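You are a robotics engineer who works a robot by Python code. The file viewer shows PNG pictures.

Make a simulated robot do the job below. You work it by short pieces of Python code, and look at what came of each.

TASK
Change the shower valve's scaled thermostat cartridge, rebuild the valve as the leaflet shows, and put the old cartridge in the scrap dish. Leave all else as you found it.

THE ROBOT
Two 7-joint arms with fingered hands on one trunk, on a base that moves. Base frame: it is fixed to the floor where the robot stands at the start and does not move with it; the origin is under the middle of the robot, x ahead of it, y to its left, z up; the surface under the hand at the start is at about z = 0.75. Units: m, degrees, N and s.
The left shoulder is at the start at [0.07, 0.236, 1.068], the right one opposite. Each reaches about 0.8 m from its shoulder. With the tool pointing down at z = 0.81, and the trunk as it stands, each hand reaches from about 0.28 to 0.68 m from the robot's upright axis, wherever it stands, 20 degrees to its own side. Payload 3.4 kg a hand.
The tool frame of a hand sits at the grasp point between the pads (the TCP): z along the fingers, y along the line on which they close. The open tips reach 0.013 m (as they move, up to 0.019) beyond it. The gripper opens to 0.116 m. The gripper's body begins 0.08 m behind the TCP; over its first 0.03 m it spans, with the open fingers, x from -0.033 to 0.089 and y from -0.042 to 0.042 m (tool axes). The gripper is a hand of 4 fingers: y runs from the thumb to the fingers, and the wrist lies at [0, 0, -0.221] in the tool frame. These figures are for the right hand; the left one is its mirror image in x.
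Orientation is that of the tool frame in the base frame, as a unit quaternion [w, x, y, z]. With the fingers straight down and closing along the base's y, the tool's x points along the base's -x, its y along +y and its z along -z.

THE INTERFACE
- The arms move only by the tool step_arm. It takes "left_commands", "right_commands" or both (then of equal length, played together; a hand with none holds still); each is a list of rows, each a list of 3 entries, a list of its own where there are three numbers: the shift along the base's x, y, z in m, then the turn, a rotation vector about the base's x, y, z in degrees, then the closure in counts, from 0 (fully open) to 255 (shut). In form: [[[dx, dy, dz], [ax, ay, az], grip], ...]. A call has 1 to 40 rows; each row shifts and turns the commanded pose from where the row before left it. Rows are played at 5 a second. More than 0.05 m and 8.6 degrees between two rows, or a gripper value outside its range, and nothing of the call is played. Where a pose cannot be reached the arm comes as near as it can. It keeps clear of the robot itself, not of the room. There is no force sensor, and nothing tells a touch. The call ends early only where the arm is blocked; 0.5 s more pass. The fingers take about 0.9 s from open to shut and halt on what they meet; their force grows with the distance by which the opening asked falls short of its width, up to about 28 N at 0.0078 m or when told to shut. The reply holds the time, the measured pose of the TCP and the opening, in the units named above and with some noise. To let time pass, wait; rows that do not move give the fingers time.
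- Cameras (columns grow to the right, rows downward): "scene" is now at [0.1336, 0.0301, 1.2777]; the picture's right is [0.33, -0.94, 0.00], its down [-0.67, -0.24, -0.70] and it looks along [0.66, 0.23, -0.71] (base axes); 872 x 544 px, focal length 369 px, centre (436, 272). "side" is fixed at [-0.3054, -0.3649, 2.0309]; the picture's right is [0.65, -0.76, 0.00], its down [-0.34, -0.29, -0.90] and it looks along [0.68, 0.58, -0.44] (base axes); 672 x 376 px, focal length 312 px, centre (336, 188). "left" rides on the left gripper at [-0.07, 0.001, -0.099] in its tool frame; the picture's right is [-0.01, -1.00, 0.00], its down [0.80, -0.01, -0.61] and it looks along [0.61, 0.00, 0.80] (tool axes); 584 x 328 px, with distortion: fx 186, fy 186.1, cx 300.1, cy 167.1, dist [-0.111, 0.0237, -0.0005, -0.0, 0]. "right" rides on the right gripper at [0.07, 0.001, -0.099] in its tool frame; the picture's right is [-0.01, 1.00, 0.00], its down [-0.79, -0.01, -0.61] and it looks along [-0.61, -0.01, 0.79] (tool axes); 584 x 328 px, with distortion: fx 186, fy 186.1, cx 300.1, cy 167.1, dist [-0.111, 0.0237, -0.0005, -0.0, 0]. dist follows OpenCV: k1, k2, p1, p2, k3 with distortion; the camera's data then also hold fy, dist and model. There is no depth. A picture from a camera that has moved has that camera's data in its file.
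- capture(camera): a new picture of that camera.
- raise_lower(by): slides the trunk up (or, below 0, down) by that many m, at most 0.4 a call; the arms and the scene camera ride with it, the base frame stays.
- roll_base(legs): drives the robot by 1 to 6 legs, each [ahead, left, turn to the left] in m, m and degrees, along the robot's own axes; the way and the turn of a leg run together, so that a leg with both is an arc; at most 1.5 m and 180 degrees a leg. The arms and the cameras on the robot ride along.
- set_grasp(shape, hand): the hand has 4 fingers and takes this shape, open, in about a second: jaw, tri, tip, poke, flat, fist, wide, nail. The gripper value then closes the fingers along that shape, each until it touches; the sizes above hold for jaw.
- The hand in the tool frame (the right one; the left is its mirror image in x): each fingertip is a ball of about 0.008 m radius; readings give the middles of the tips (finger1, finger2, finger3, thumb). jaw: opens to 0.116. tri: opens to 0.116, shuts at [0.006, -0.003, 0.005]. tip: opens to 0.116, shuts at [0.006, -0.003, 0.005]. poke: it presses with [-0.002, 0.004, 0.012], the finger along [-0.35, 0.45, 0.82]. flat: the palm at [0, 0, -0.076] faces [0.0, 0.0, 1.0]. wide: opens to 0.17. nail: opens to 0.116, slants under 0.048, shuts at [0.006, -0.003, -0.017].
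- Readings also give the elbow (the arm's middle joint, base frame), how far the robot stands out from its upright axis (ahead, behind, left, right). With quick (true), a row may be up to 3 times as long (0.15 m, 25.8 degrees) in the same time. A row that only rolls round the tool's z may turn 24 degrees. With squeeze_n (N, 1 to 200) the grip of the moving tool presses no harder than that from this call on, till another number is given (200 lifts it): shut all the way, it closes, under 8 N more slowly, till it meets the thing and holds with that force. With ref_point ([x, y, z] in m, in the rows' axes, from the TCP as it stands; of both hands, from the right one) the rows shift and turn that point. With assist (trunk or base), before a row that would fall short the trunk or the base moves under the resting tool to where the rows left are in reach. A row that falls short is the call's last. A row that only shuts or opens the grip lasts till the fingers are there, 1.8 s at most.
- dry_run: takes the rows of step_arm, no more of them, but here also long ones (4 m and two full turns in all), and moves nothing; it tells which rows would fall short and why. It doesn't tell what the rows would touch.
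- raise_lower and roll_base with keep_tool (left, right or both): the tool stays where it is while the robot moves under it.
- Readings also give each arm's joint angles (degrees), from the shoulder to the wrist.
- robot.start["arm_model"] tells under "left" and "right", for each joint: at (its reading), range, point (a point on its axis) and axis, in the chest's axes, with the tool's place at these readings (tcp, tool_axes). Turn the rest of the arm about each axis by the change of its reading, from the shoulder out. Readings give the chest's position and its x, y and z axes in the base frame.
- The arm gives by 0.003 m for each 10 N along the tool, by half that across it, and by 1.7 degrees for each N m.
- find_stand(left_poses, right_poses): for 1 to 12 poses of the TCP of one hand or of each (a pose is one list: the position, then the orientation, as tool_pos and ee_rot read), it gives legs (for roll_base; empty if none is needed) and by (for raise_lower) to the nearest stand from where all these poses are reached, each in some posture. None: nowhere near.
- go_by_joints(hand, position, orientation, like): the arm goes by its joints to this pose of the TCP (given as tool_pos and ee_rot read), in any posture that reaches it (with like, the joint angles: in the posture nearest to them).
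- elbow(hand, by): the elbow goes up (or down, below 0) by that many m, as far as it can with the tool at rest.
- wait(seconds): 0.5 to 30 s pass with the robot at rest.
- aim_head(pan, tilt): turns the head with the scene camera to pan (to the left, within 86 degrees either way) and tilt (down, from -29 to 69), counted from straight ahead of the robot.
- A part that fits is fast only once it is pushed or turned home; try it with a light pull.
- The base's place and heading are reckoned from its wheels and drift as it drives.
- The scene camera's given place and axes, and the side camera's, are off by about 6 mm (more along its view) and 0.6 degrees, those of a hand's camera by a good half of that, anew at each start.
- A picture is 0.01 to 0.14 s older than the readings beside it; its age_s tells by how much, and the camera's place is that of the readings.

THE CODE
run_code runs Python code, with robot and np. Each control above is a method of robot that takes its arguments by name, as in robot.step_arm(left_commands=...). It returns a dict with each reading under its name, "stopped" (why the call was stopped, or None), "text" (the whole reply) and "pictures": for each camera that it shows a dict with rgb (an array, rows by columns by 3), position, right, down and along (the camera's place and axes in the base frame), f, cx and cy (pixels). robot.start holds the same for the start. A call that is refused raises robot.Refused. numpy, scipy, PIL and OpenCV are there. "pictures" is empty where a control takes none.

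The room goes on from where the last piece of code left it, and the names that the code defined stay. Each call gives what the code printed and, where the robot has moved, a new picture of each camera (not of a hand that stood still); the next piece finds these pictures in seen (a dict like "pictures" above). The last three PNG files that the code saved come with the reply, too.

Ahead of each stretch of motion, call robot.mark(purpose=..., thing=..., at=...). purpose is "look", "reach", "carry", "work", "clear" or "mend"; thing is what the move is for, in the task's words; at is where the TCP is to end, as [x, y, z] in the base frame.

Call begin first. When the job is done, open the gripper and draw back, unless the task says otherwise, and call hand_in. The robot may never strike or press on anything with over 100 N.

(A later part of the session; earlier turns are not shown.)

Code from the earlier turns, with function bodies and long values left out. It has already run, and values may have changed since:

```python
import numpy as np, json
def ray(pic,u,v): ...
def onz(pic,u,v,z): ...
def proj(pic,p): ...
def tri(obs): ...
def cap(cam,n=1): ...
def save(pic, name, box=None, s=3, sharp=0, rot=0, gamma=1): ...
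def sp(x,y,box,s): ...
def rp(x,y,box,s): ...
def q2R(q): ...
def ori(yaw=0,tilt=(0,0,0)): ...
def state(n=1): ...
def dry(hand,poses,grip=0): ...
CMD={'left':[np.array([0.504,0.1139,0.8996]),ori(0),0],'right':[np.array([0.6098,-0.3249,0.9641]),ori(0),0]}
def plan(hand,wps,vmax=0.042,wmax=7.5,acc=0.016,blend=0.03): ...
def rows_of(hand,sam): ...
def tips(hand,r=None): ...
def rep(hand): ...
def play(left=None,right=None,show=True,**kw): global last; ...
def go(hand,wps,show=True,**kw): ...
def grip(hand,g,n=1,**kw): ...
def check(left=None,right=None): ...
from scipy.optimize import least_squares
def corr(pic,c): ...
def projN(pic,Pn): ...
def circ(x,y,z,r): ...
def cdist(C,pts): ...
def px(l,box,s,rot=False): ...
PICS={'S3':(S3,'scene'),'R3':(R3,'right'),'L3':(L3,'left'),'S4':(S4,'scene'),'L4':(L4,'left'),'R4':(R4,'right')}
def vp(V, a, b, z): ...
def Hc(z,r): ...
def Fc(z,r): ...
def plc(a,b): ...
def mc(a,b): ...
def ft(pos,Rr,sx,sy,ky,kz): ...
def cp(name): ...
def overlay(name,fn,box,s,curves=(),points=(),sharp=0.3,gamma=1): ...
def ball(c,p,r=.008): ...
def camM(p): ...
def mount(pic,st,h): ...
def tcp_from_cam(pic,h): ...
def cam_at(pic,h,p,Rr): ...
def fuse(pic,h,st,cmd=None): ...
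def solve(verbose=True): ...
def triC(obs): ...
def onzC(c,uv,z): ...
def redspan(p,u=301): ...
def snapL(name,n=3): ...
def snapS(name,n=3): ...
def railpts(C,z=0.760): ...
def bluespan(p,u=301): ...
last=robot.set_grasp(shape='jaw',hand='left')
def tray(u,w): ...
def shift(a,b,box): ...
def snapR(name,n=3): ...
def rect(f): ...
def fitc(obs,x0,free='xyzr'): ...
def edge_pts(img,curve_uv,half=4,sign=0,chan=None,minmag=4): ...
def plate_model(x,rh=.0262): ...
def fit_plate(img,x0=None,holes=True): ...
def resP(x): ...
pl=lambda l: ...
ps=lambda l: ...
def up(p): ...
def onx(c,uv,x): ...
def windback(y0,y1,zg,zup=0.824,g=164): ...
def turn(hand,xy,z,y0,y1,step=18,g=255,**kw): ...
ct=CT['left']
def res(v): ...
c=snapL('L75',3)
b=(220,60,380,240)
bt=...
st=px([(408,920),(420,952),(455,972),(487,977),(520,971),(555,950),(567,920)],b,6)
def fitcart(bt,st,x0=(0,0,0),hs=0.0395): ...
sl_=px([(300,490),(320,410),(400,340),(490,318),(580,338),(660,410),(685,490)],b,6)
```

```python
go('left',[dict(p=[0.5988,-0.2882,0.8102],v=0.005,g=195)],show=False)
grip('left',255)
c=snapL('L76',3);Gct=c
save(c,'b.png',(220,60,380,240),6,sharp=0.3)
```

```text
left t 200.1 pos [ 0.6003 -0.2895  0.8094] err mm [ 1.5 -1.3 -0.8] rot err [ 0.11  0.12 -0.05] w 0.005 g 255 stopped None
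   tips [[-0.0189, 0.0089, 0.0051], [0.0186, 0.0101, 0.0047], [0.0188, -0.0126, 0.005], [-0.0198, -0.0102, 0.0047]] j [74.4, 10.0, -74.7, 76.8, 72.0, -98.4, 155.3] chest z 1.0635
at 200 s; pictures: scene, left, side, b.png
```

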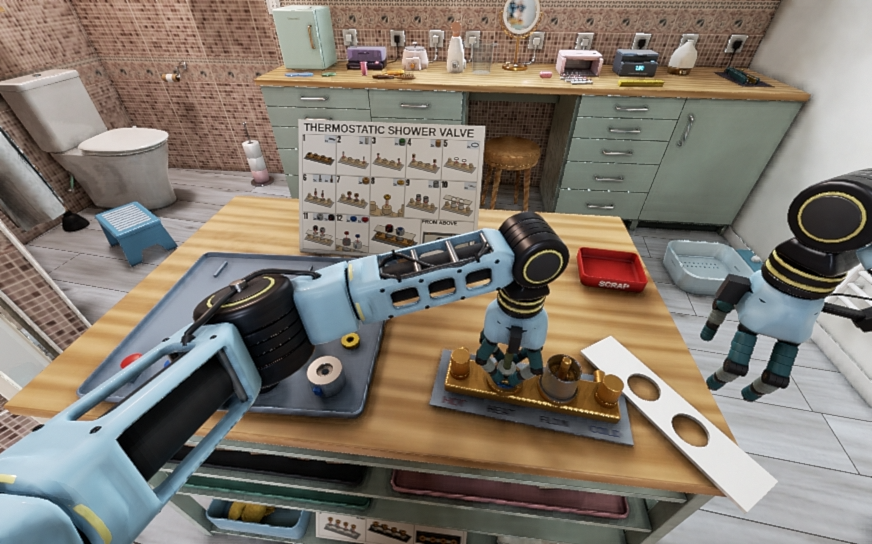

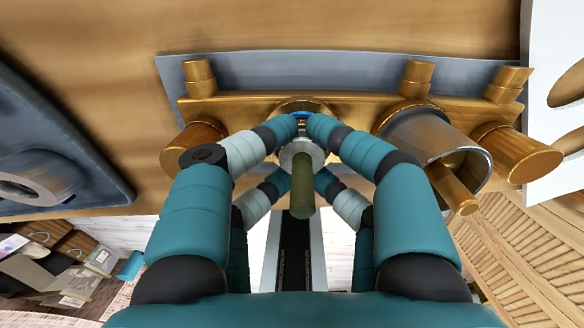

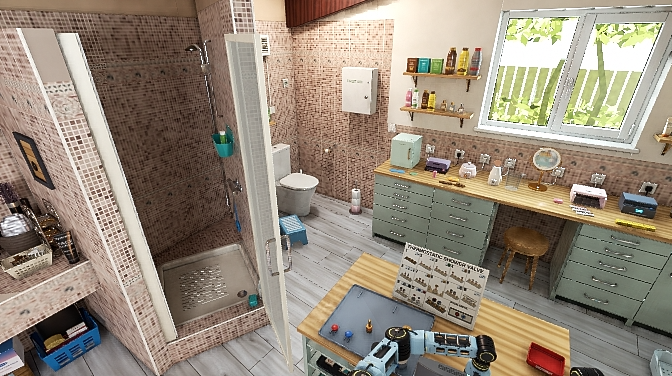

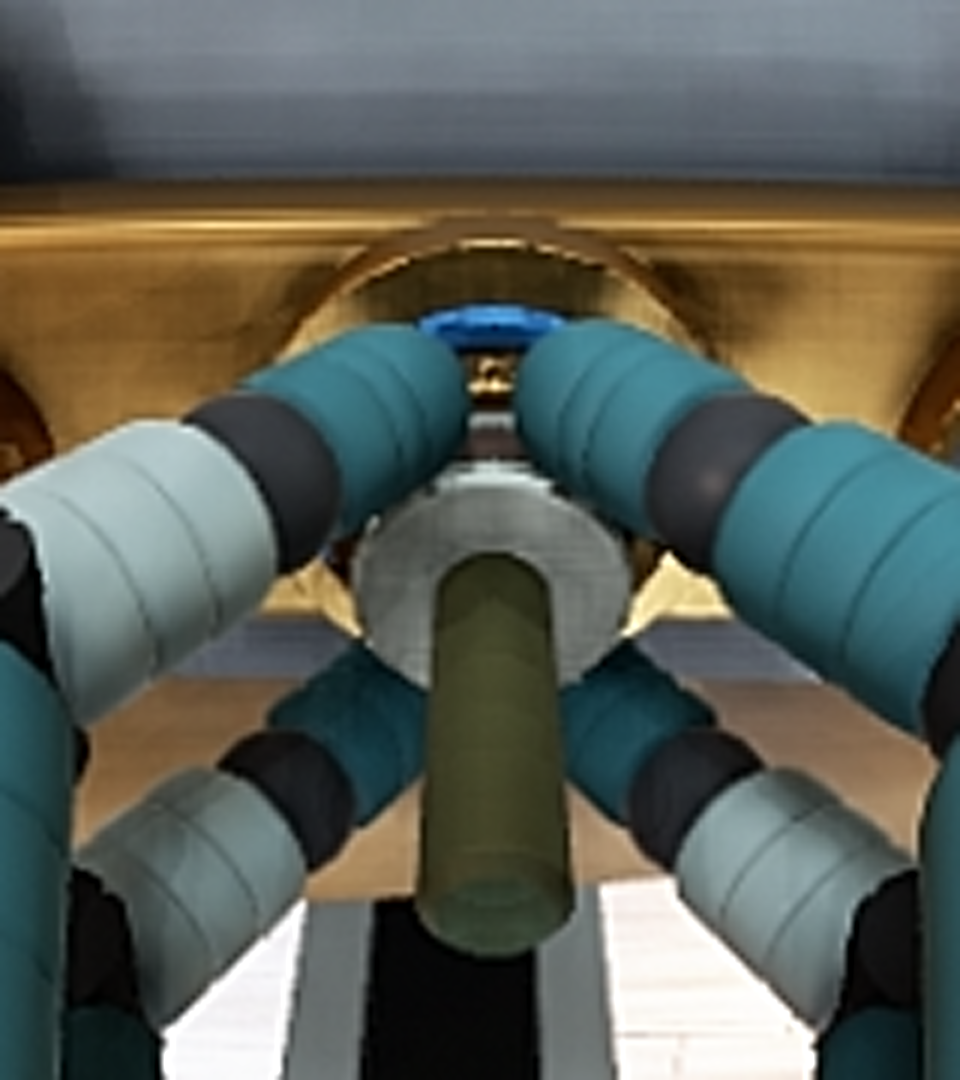

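```python
robot.mark(purpose='work',thing='old cartridge',at=[0.5988,-0.2882,0.84])
go('left',[dict(p=[0.5988,-0.2882,0.8202],v=0.0025)])
c=snapL('L77',3)
save(c,'b.png',(220,60,380,240),6,sharp=0.3)
print(shift(Gct,c,(285,190,320,225)))
```

```text
left t 201.9 pos [ 0.5983 -0.29    0.8195] err mm [-0.5 -1.8 -0.7] rot err [ 0.11  0.12 -0.05] w 0.002 g 255 stopped None
   tips [[-0.0192, 0.0039, 0.0027], [0.0184, 0.0045, 0.0032], [0.0191, -0.0062, 0.003], [-0.0187, -0.0047, 0.0016]] j [75.2, 9.9, -73.9, 77.4, 72.5, -99.6, 155.8] chest z 1.0636
(array([-5.5567,  4.5883], dtype=float32), 0.67)
at 202 s; pictures: scene, left, side, b.png
```

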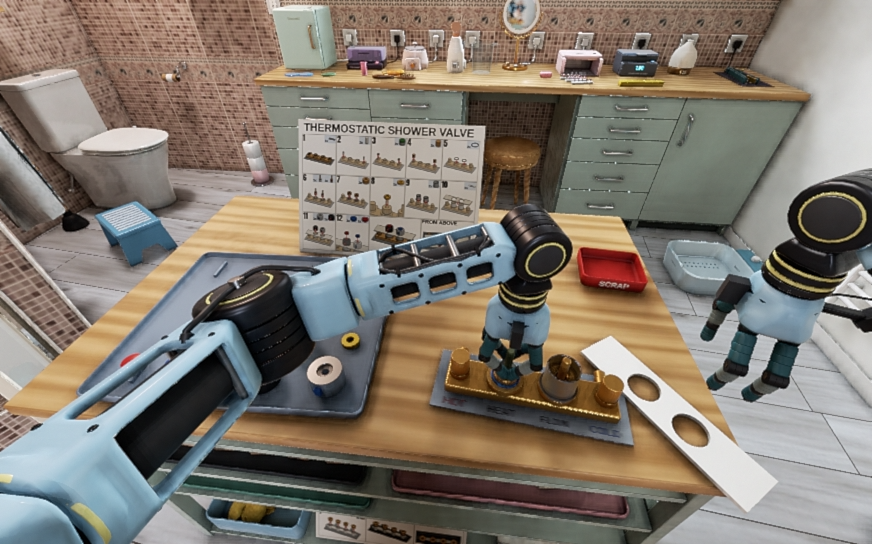

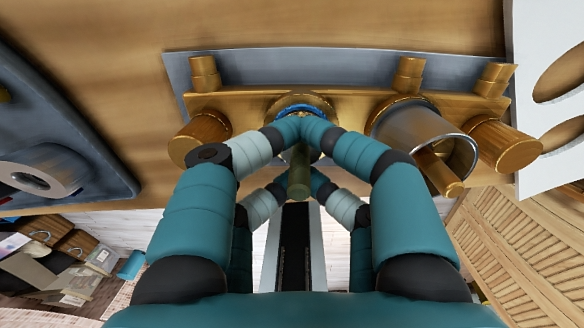

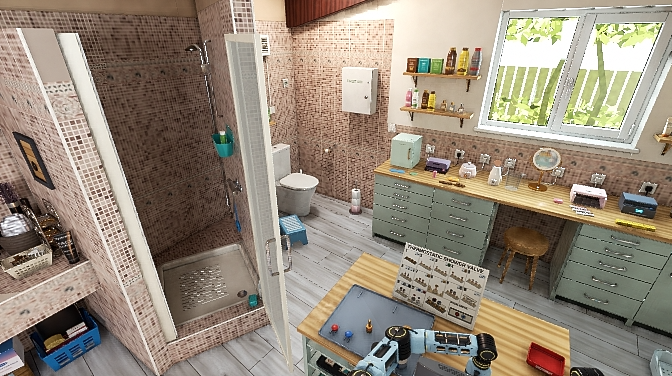

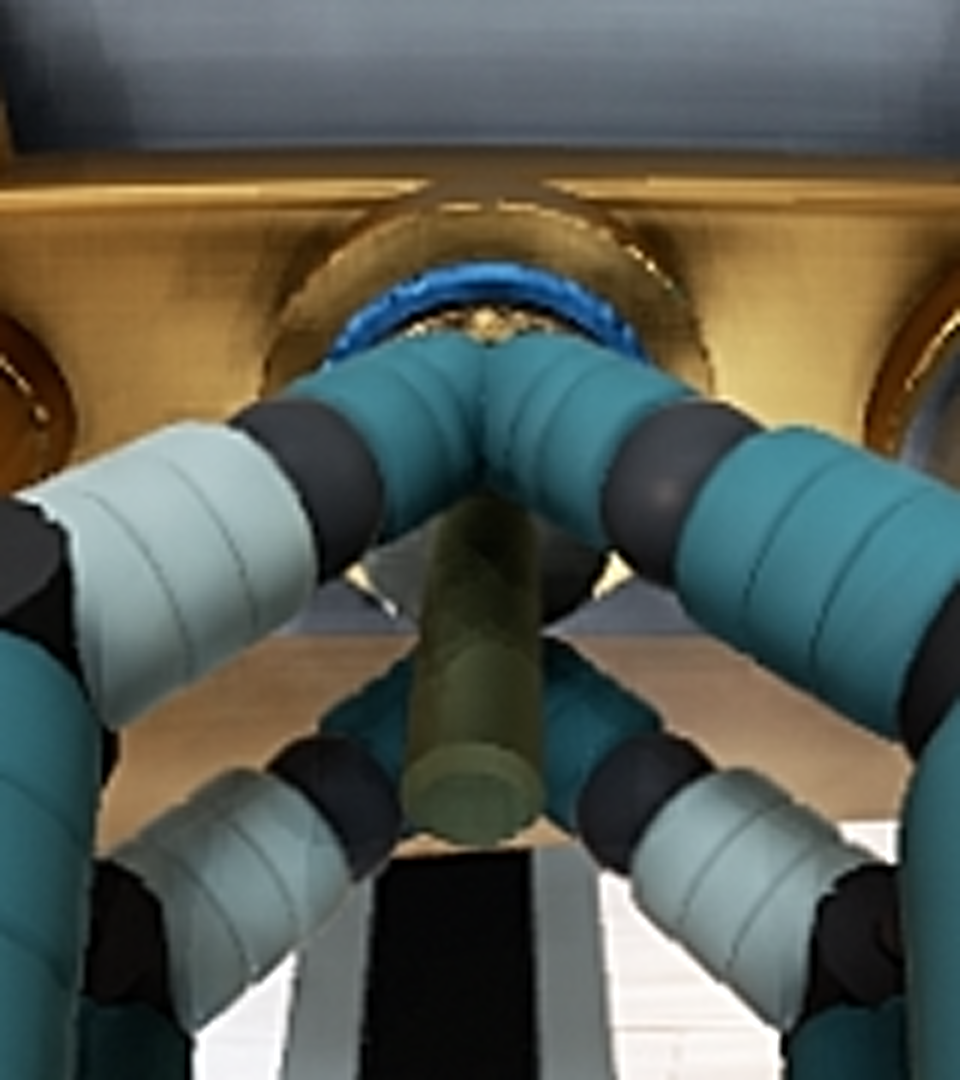

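```python
b=(220,60,380,240)
st=px([(404,795),(415,765),(445,746),(475,742),(510,750),(535,770),(542,797),(528,825),(500,841),(470,845),(435,837),(412,818)],b,6)
print(fitc([(cp('L77'),st)],[0.599,-0.29,0.848,0.006],'xyz'),fitc([(ct,st)],[0,0,-0.03,0.006],'xyz'))
st0=px([(418,905),(430,935),(460,952),(495,956),(530,950),(562,930),(574,900)],b,6)
print(fitc([(cp('L76'),st0)],[0.599,-0.29,0.848,0.006],'xyz'),fitc([(ct,st0)],[0,0,-0.03,0.006],'xyz'))
# find best leaflet pictures
best=[]
for n in PICS:
    c=cp(n);P=np.array([0.86,0.17,0.90]);d=P-np.array(c['position']);u=projN(c,P)[0]
    if np.dot(d,c['along'])>0.05 and 10<u[0]<c['rgb'].shape[1]-10 and 5<u[1]<c['rgb'].shape[0]-5: best.append((round(np.linalg.norm(d)/c['f']*1000,2),n,np.round(u)))
print(sorted(best,key=lambda t:t[0])[:12])
s=snapS('S77',6);save(s,'a.png',(295,115,490,265),6,sharp=0.6)
save(cp('L72'),'b.png',(20,0,180,80),7,sharp=0.3)
save(s,'c.png',(190,245,270,300),12,sharp=0.4)
```

```text
(array([ 0.5963, -0.2882,  0.847 ,  0.006 ]), 0.19) (array([ 0.0023,  0.0012, -0.0264,  0.006 ]), 0.19)
(array([ 0.5966, -0.2895,  0.8482,  0.006 ]), 0.16) (array([ 0.0026, -0.0006, -0.0381,  0.006 ]), 0.15)
[(np.float64(2.3), 'S3', array([309., 198.])), (np.float64(2.3), 'S7', array([309., 198.])), (np.float64(2.3), 'S27', array([309., 199.])), (np.float64(2.3), 'S28', array([309., 199.])), (np.float64(2.3), 'S40', array([308., 197.])), (np.float64(2.3), 'S44', array([308., 197.])), (np.float64(2.3), 'S45', array([307., 197.])), (np.float64(2.3), 'S47', array([308., 197.])), (np.float64(2.3), 'S48', array([308., 197.])), (np.float64(2.3), 'S49', array([308., 197.])), (np.float64(2.3), 'S50', array([308., 197.])), (np.float64(2.3), 'S51', array([309., 198.]))]
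at 202 s; pictures: a.png, b.png, c.png
```

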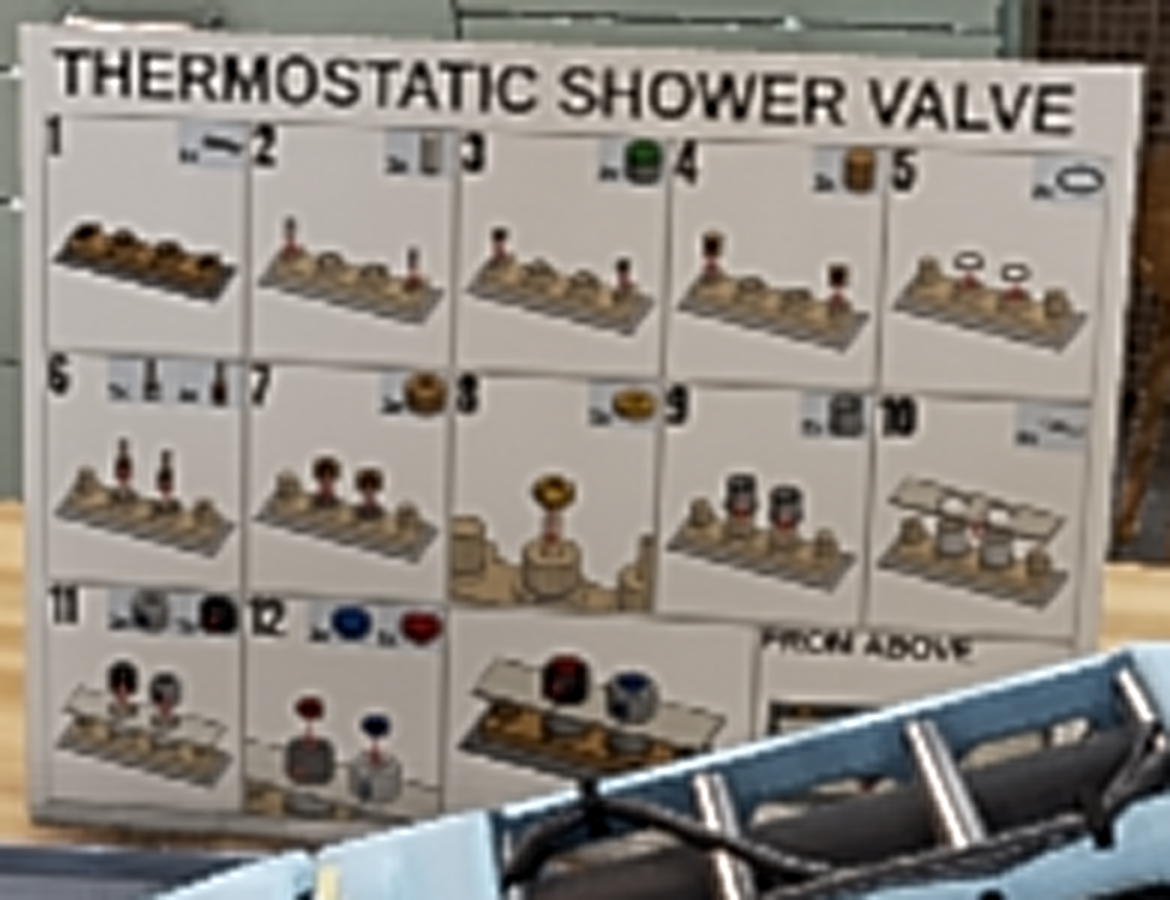

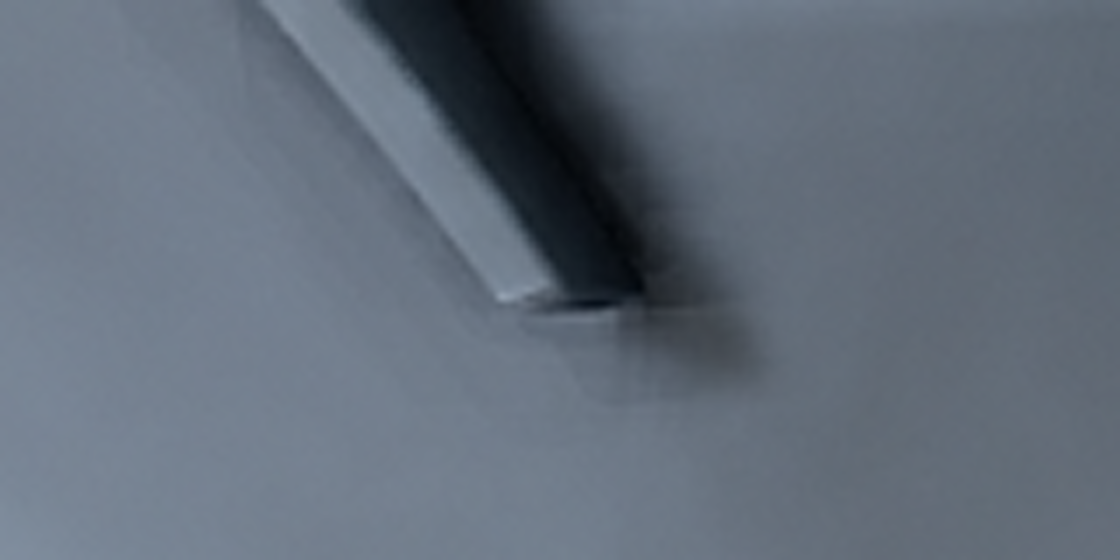

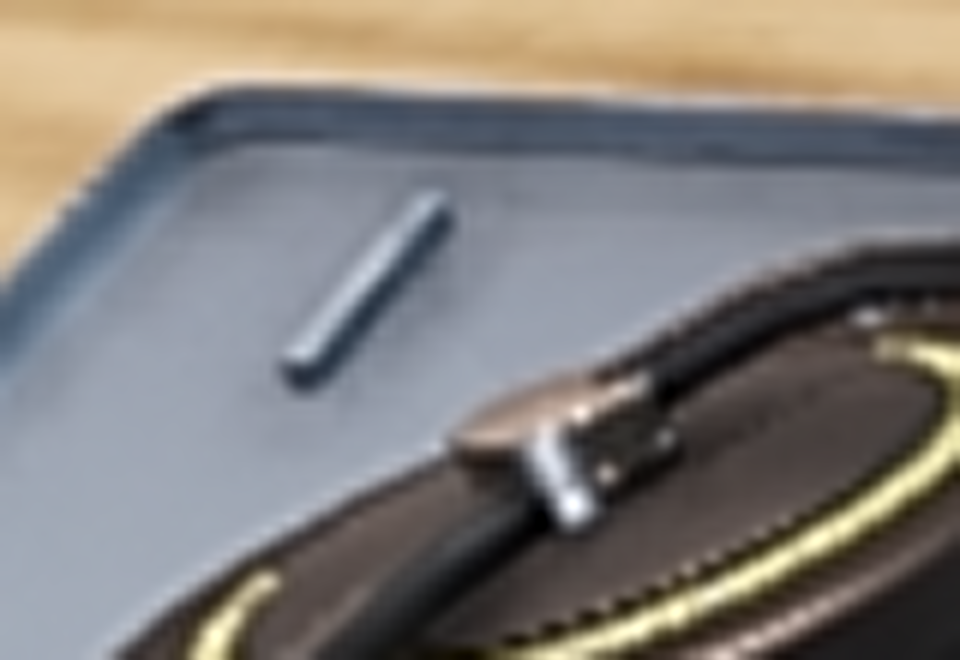

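```python
robot.mark(purpose='mend',thing='old cartridge',at=[0.580,-0.289,0.826])
off=lambda yaw:0.019*np.array([np.cos(np.radians(yaw)),np.sin(np.radians(yaw))])
Pst=np.array([0.5990,-0.2884])-off(2)
p0=CMD['left'][0]
sam=[(p0,ori(2),225),(p0+[0,0,0.003],ori(2),195)]
CM0=list(CMD['left']);CMD['left']=list(sam[-1])
sam+=plan('left',[dict(p=np.r_[0.5975,-0.2884,0.826],v=0.006,b=0.002),dict(p=np.r_[Pst,0.826],v=0.008)]);CMD['left']=CM0
play(left=sam)
c=snapL('L78',3)
tp=np.array(last['left_fingertips'])
cc=dict(ct);cc['rgb']=c['rgb']
overlay(cc,'b.png',(220,60,380,220),6,curves=[circ(-0.019,0,0.826-0.808,0.015),circ(-0.019,0,0.826-0.8475,0.006)],points=list(tp))
```

```text
left t 203.7 pos [ 0.5805 -0.2904  0.8252] err mm [ 0.5 -1.3 -0.8] rot err [0.23 0.12 0.06] w 0.0286 g 195 stopped None
   tips [[-0.0196, 0.0217, 0.0042], [0.0191, 0.022, 0.005], [0.0196, -0.0226, 0.0038], [-0.0191, -0.0225, 0.0042]] j [74.5, 11.5, -73.4, 83.0, 72.8, -101.1, 159.4] chest z 1.0635
at 204 s; pictures: scene, left, side, b.png
```

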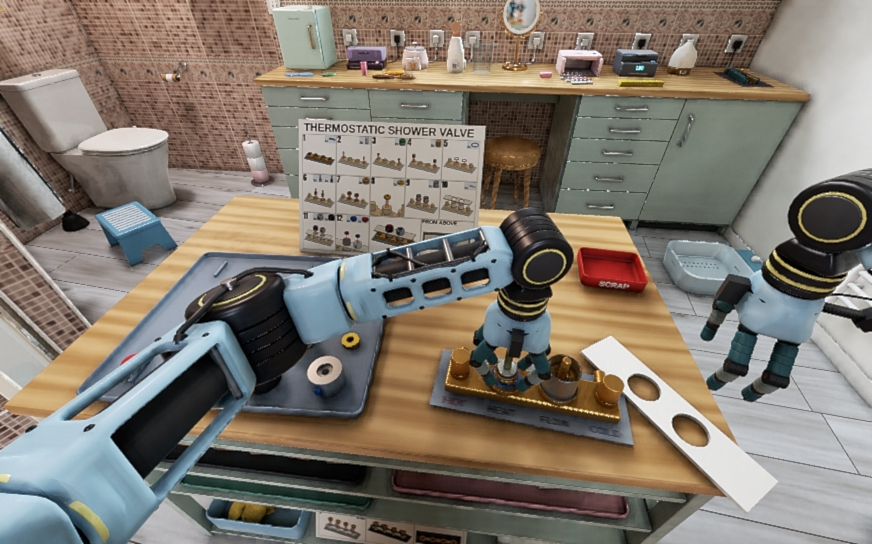

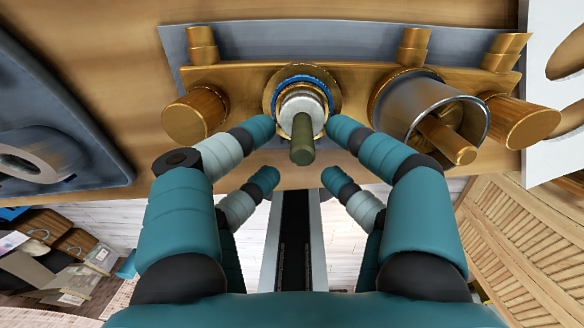

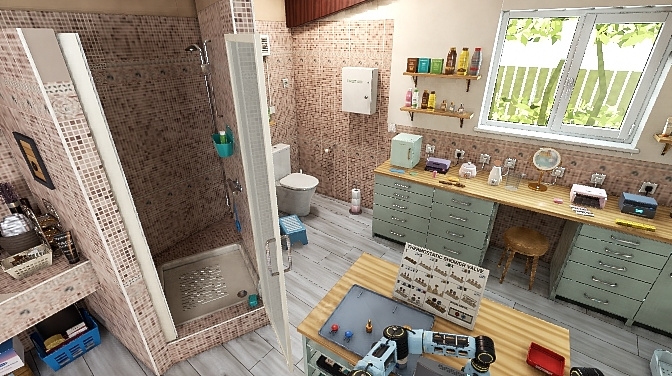

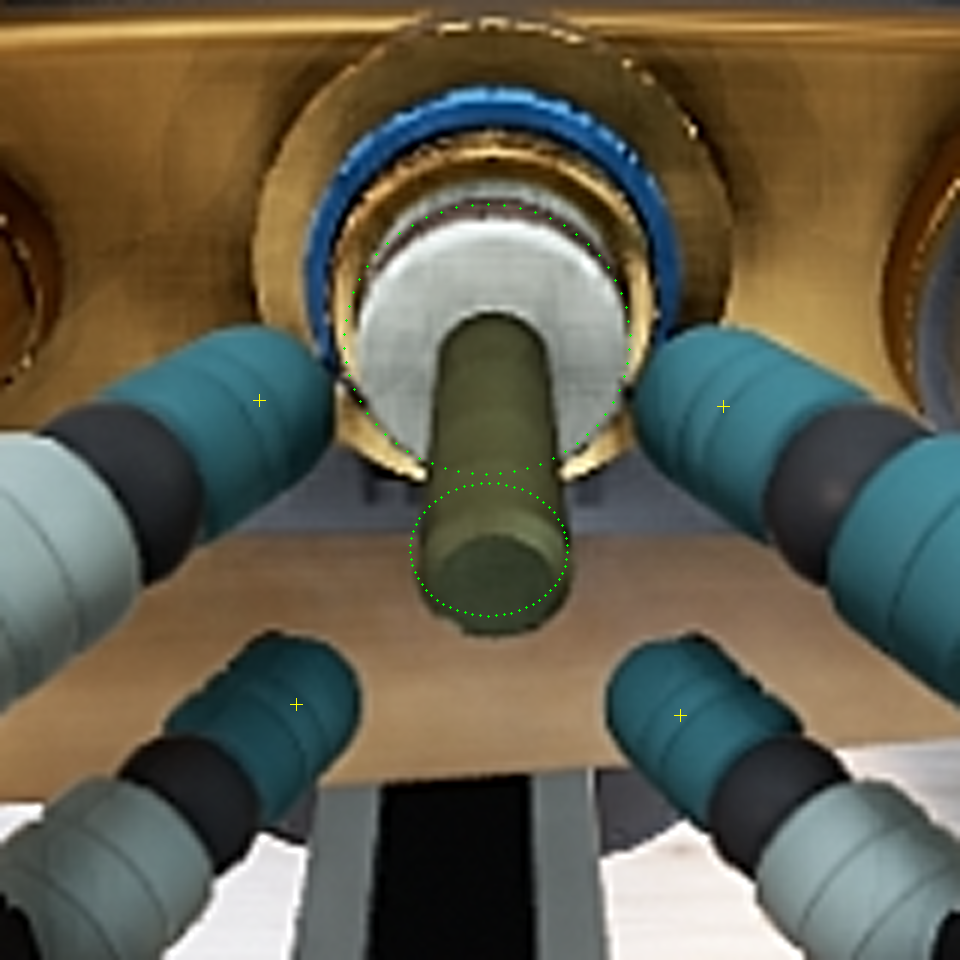

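```python
Pst=Pst+[-0.001,-0.0003]
play(left=[(np.r_[Pst,0.826],ori(2),207),(np.r_[Pst,0.826],ori(2),255)],squeeze_n=20)
c=snapL('L79',3);Gst=c
cc=dict(ct);cc['rgb']=c['rgb']
overlay(cc,'b.png',(220,60,380,220),6,curves=[circ(-0.019,0,0.826-0.808,0.015),circ(-0.019,0,0.826-0.8475,0.006)],points=list(np.array(last['left_fingertips'])))
```

```text
left t 205.4 pos [ 0.5781 -0.2896  0.825 ] err mm [-0.9 -0.2 -1. ] rot err [ 0.34  0.24 -0.05] w 0.0065 g 255 stopped None
   tips [[-0.0188, 0.0114, 0.004], [0.0184, 0.0051, 0.0041], [0.0188, -0.006, 0.0043], [-0.019, -0.0125, 0.0044]] j [74.3, 11.7, -73.4, 83.4, 72.8, -101.2, 159.6] chest z 1.0635
at 205 s; pictures: scene, left, side, b.png
```

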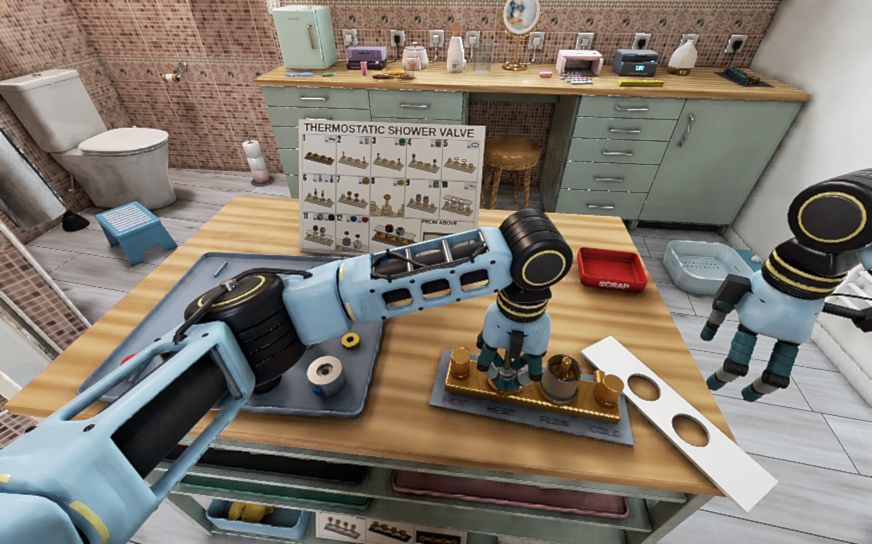

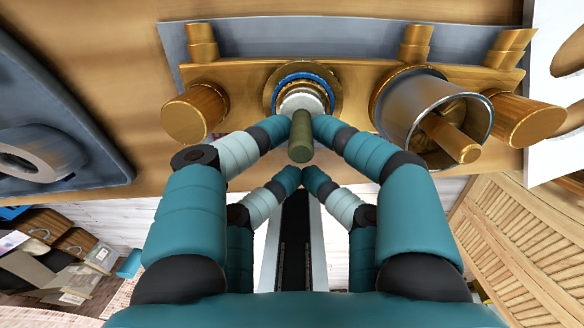

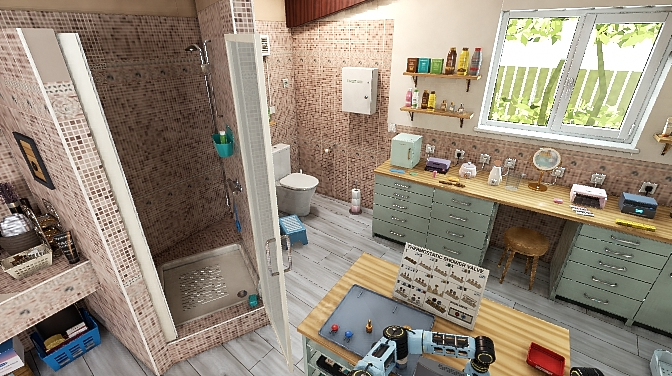

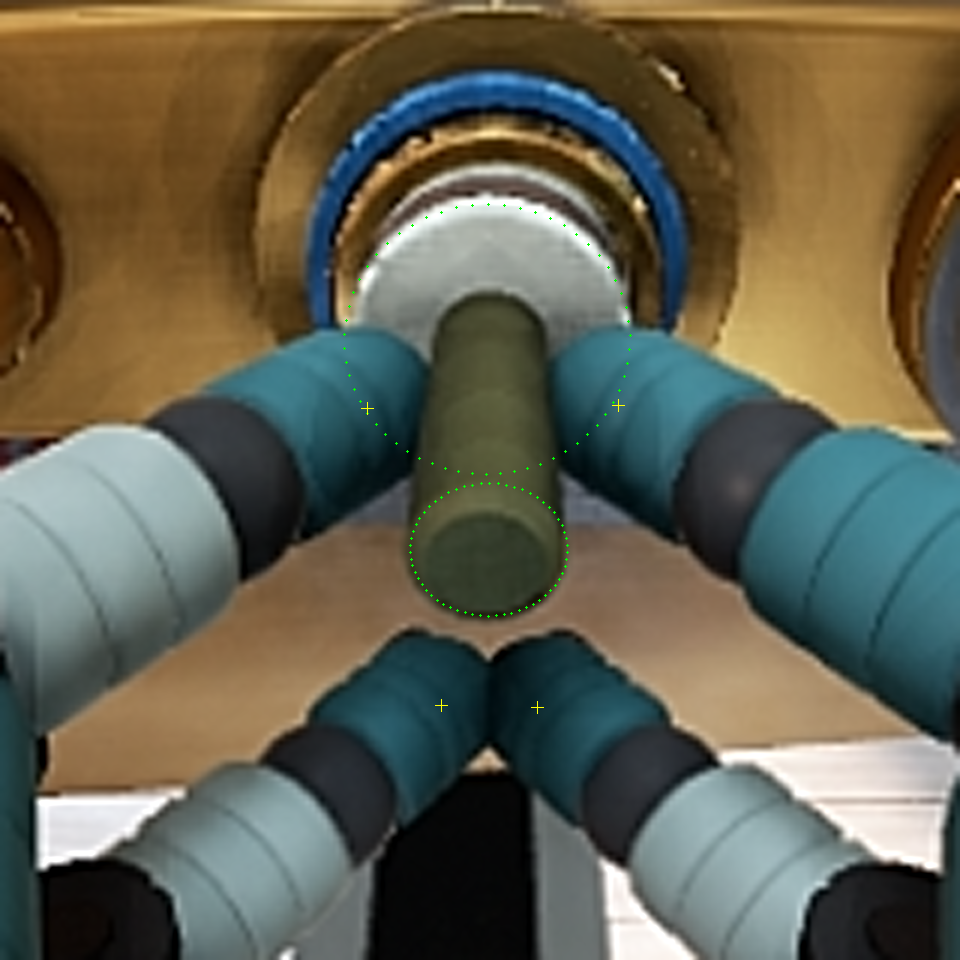

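```python
robot.mark(purpose='work',thing='old cartridge',at=[0.579,-0.2894,0.86])
go('left',[dict(p=np.r_[Pst,0.836],v=0.003)])
c=snapL('L80',3)
cc=dict(ct);cc['rgb']=c['rgb']
overlay(cc,'b.png',(220,40,380,200),6,curves=[circ(-0.019,0,0.826-0.808,0.015),circ(-0.019,0,0.826-0.8475,0.006)],points=list(np.array(last['left_fingertips'])))
```

```text
left t 206.9 pos [ 0.5777 -0.2913  0.8354] err mm [-1.3 -1.9 -0.6] rot err [ 0.23  0.23 -0.05] w 0.0064 g 255 stopped None
   tips [[-0.0194, 0.0103, 0.004], [0.0193, 0.0041, 0.0044], [0.0189, -0.0045, 0.0039], [-0.0185, -0.0114, 0.002]] j [75.2, 11.6, -72.5, 83.7, 73.5, -102.4, 160.0] chest z 1.0635
at 207 s; pictures: scene, left, side, b.png
```

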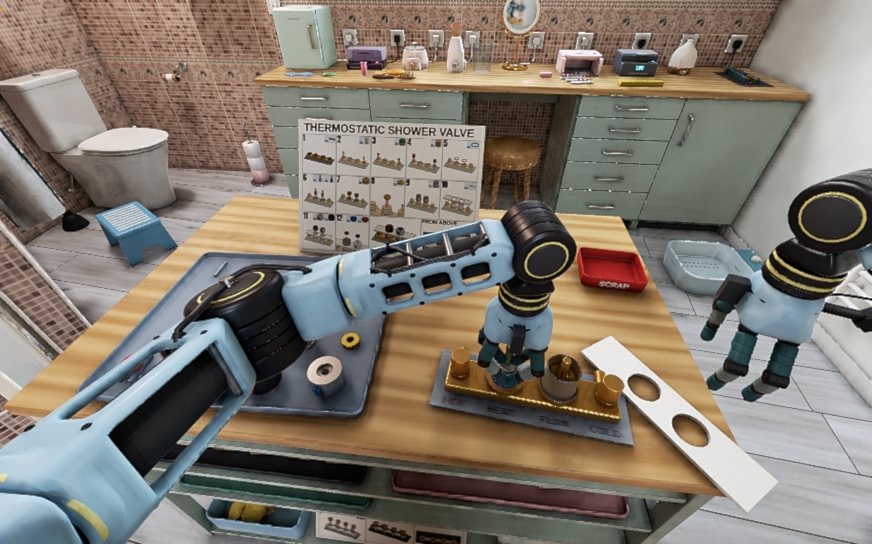

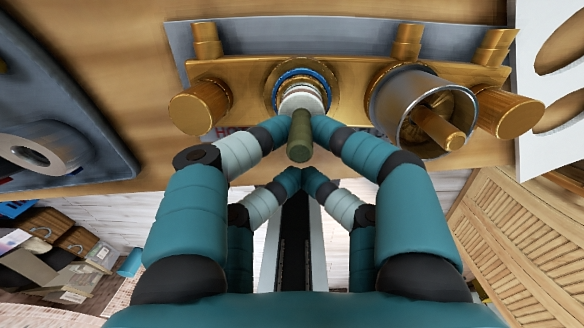

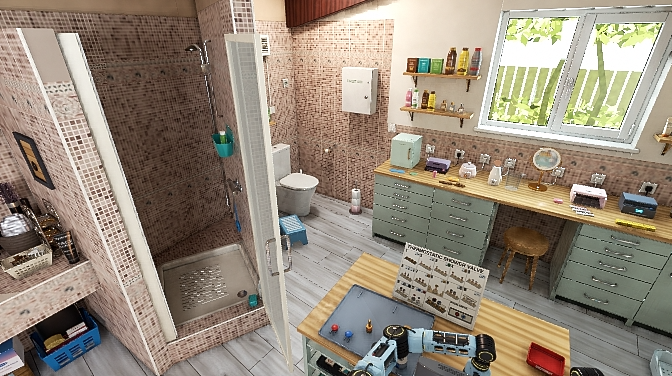

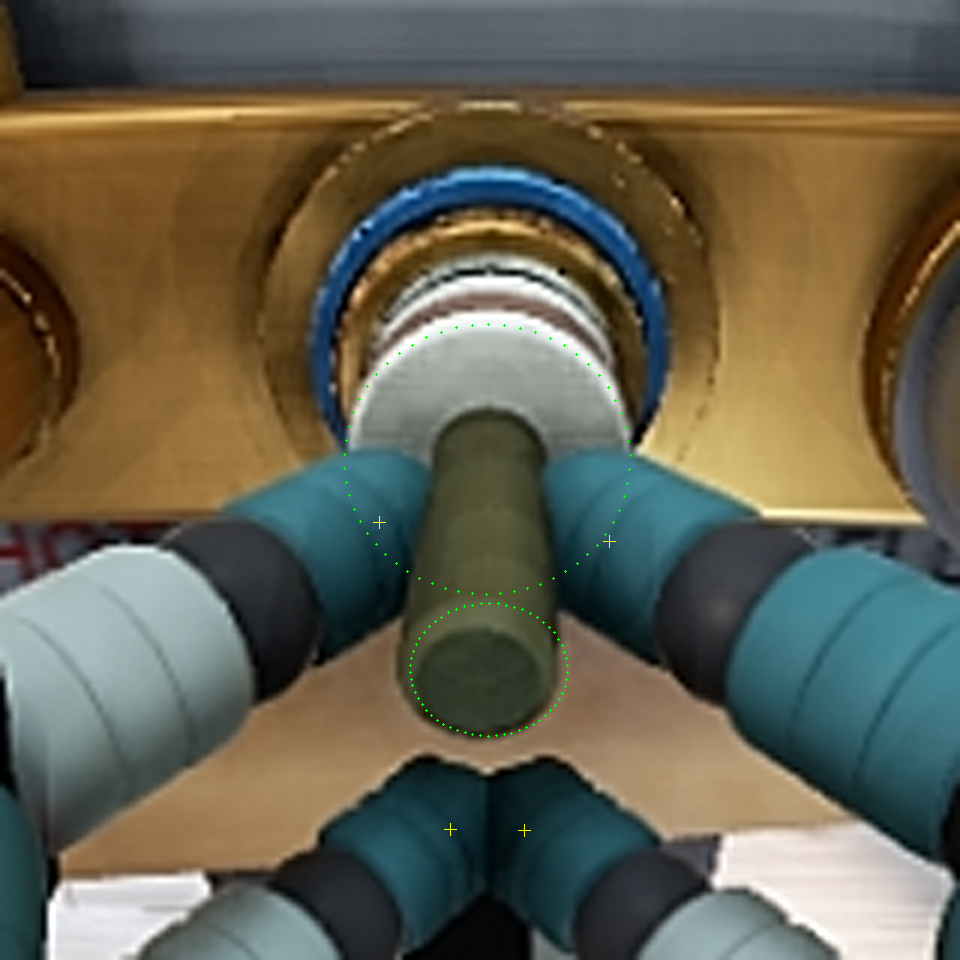

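```python
OC=np.array([0.55,-0.122]);Po=OC-off(2)
robot.mark(purpose='carry',thing='old cartridge',at=[float(Po[0]),float(Po[1]),0.798])
go('left',[dict(p=np.r_[Pst,0.85],v=0.007,b=0.002),dict(p=np.r_[Pst,0.893],v=0.02,b=0.012),dict(p=np.r_[Po+[0.01,-0.02],0.888],v=0.03,b=0.02),dict(p=np.r_[Po,0.85],v=0.025,b=0.01),dict(p=np.r_[Po,0.806],v=0.02)],acc=0.008)
c=snapL('L81',3)
cc=dict(ct);cc['rgb']=c['rgb']
overlay(cc,'a.png',(220,40,380,200),5,curves=[circ(-0.019,0,0.826-0.808,0.015),circ(-0.019,0,0.826-0.8475,0.006)],points=list(np.array(last['left_fingertips'])))
s=snapS('S81',4);save(s,'b.png',(465,340,545,410),12,sharp=0.4);save(s,'c.png',(355,320,455,420),9,sharp=0.4)
```

```text
left t 210.6 pos [ 0.5305 -0.1242  0.8058] err mm [-0.5 -1.5 -0.2] rot err [ 0.22  0.46 -0.05] w 0.0063 g 255 stopped None
   tips [[-0.0194, 0.0103, 0.004], [0.0193, 0.0041, 0.0044], [0.0189, -0.0045, 0.0039], [-0.0185, -0.0114, 0.002]] j [71.5, 48.0, -75.7, 113.3, 78.8, -95.3, 155.1] chest z 1.0648
at 211 s; pictures: scene, left, side, a.png, b.png, c.png
```

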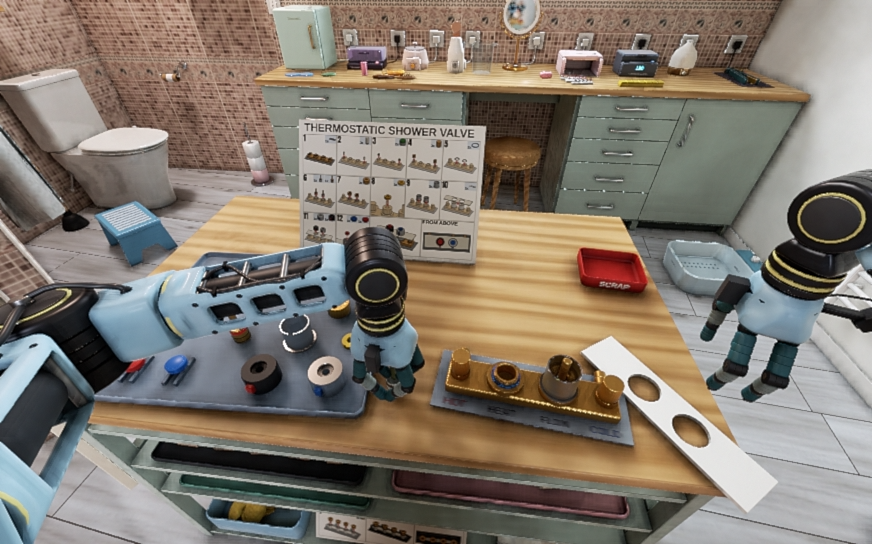

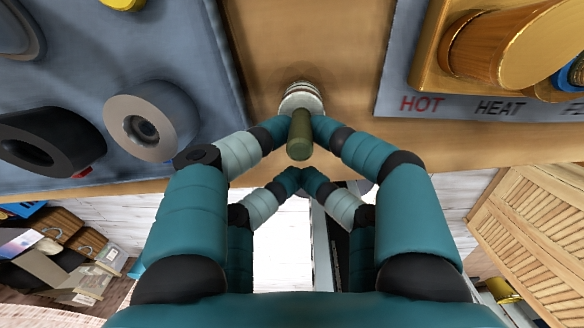

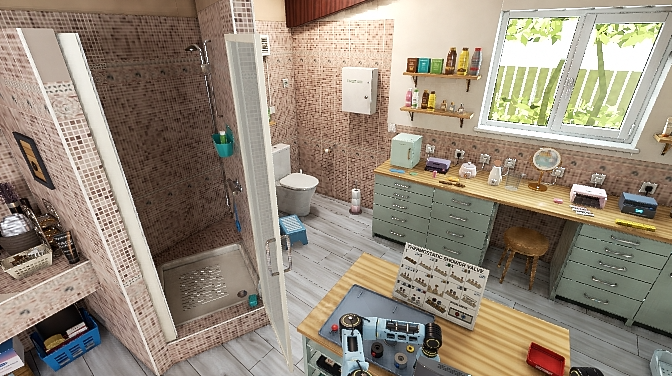

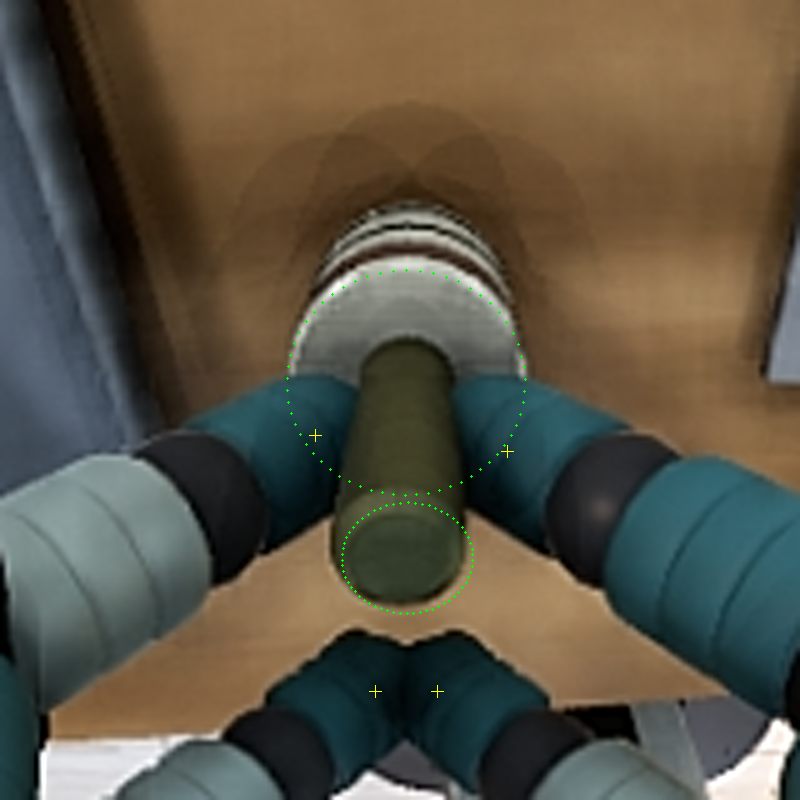

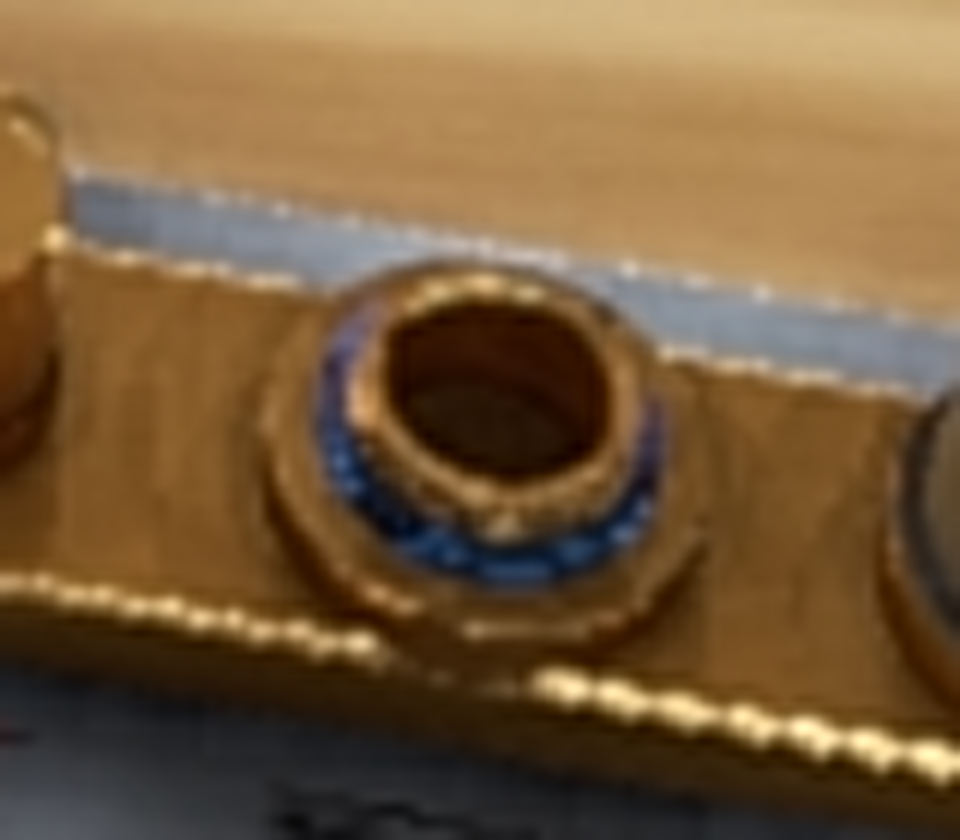

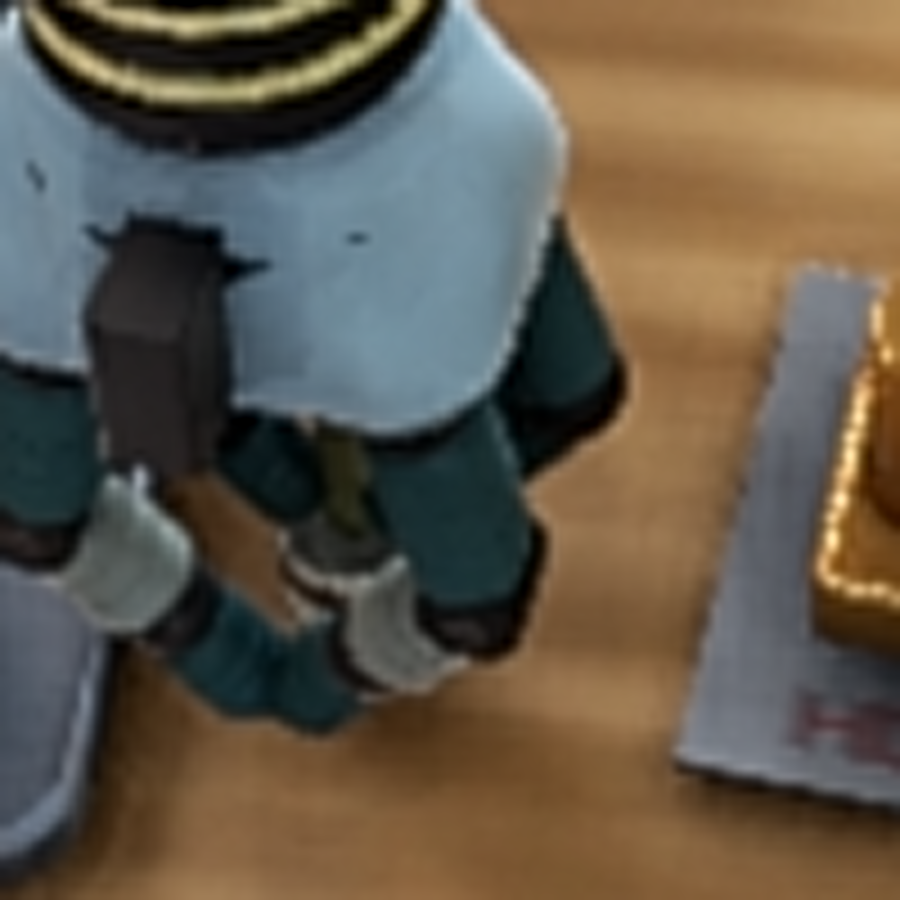

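```python
go('left',[dict(p=np.r_[Po,0.7985],v=0.003)])
c=snapL('L82',3)
cc=dict(ct);cc['rgb']=c['rgb']
overlay(cc,'a.png',(220,40,380,200),5,curves=[circ(-0.019,0,0.826-0.808,0.015),circ(-0.019,0,0.826-0.8475,0.006),circ(-0.019,0,0.826-0.778,0.015)],points=list(np.array(last['left_fingertips'])))
print(shift(cp('L81'),c,(280,85,325,115)),shift(cp('L81'),c,(285,130,318,165)))
```

```text
left t 211.6 pos [ 0.5295 -0.1228  0.7987] err mm [-1.5 -0.1  0.2] rot err [ 0.23  0.23 -0.17] w 0.0063 g 255 stopped None
   tips [[-0.0194, 0.0103, 0.004], [0.0193, 0.0041, 0.0044], [0.0189, -0.0045, 0.0039], [-0.0185, -0.0114, 0.002]] j [70.8, 48.2, -76.1, 113.3, 78.0, -94.5, 154.9] chest z 1.0648
(array([-0.0713,  0.0538], dtype=float32), 0.991) (array([ 0.0415, -0.0018], dtype=float32), 0.994)
at 212 s; pictures: scene, left, side, a.png
```

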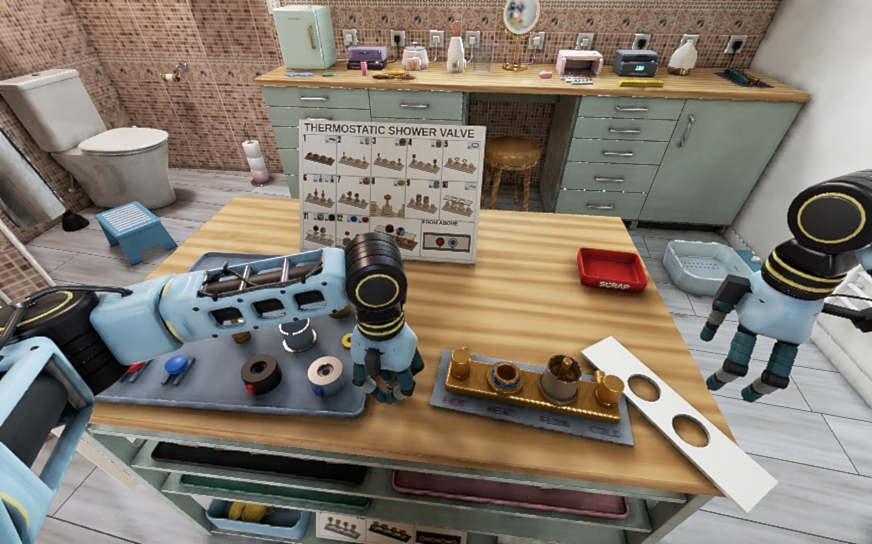

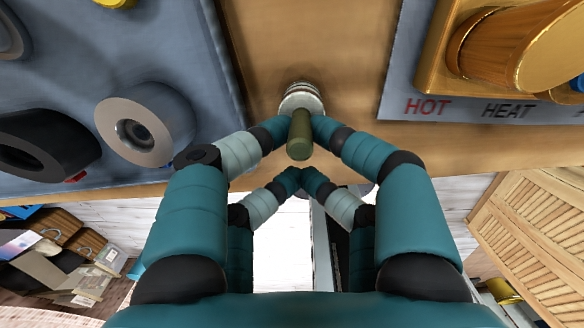

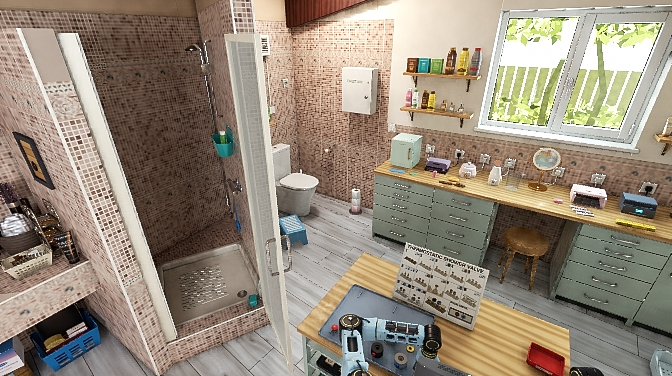

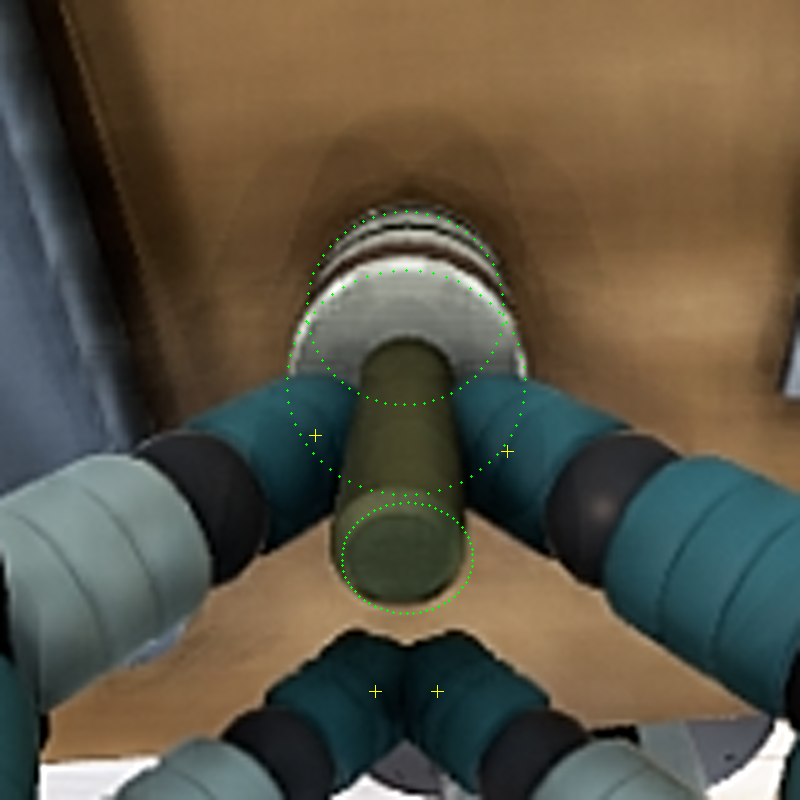

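```python
go('left',[dict(p=np.r_[Po,0.7955],v=0.002)])
c=snapL('L83',3)
print(shift(cp('L81'),c,(280,85,325,115)),shift(cp('L81'),c,(285,130,318,165)))
print(shift(cp('L82'),c,(400,90,500,125)))
save(c,'a.png',(220,40,380,200),5,sharp=0.3)
```

```text
left t 212.4 pos [ 0.5295 -0.1241  0.7965] err mm [-1.5 -1.4  1. ] rot err [ 0.23  0.   -0.17] w 0.0064 g 255 stopped None
   tips [[-0.0194, 0.0103, 0.004], [0.0193, 0.0041, 0.0044], [0.0189, -0.0045, 0.0039], [-0.0185, -0.0114, 0.002]] j [70.6, 47.9, -76.2, 112.9, 77.6, -94.3, 154.8] chest z 1.0651
(array([-0.3904,  0.1095], dtype=float32), 0.974) (array([1.0864, 1.0397], dtype=float32), 0.971)
(array([-0.0521,  1.7226], dtype=float32), 0.986)
at 212 s; pictures: scene, side, a.png
```

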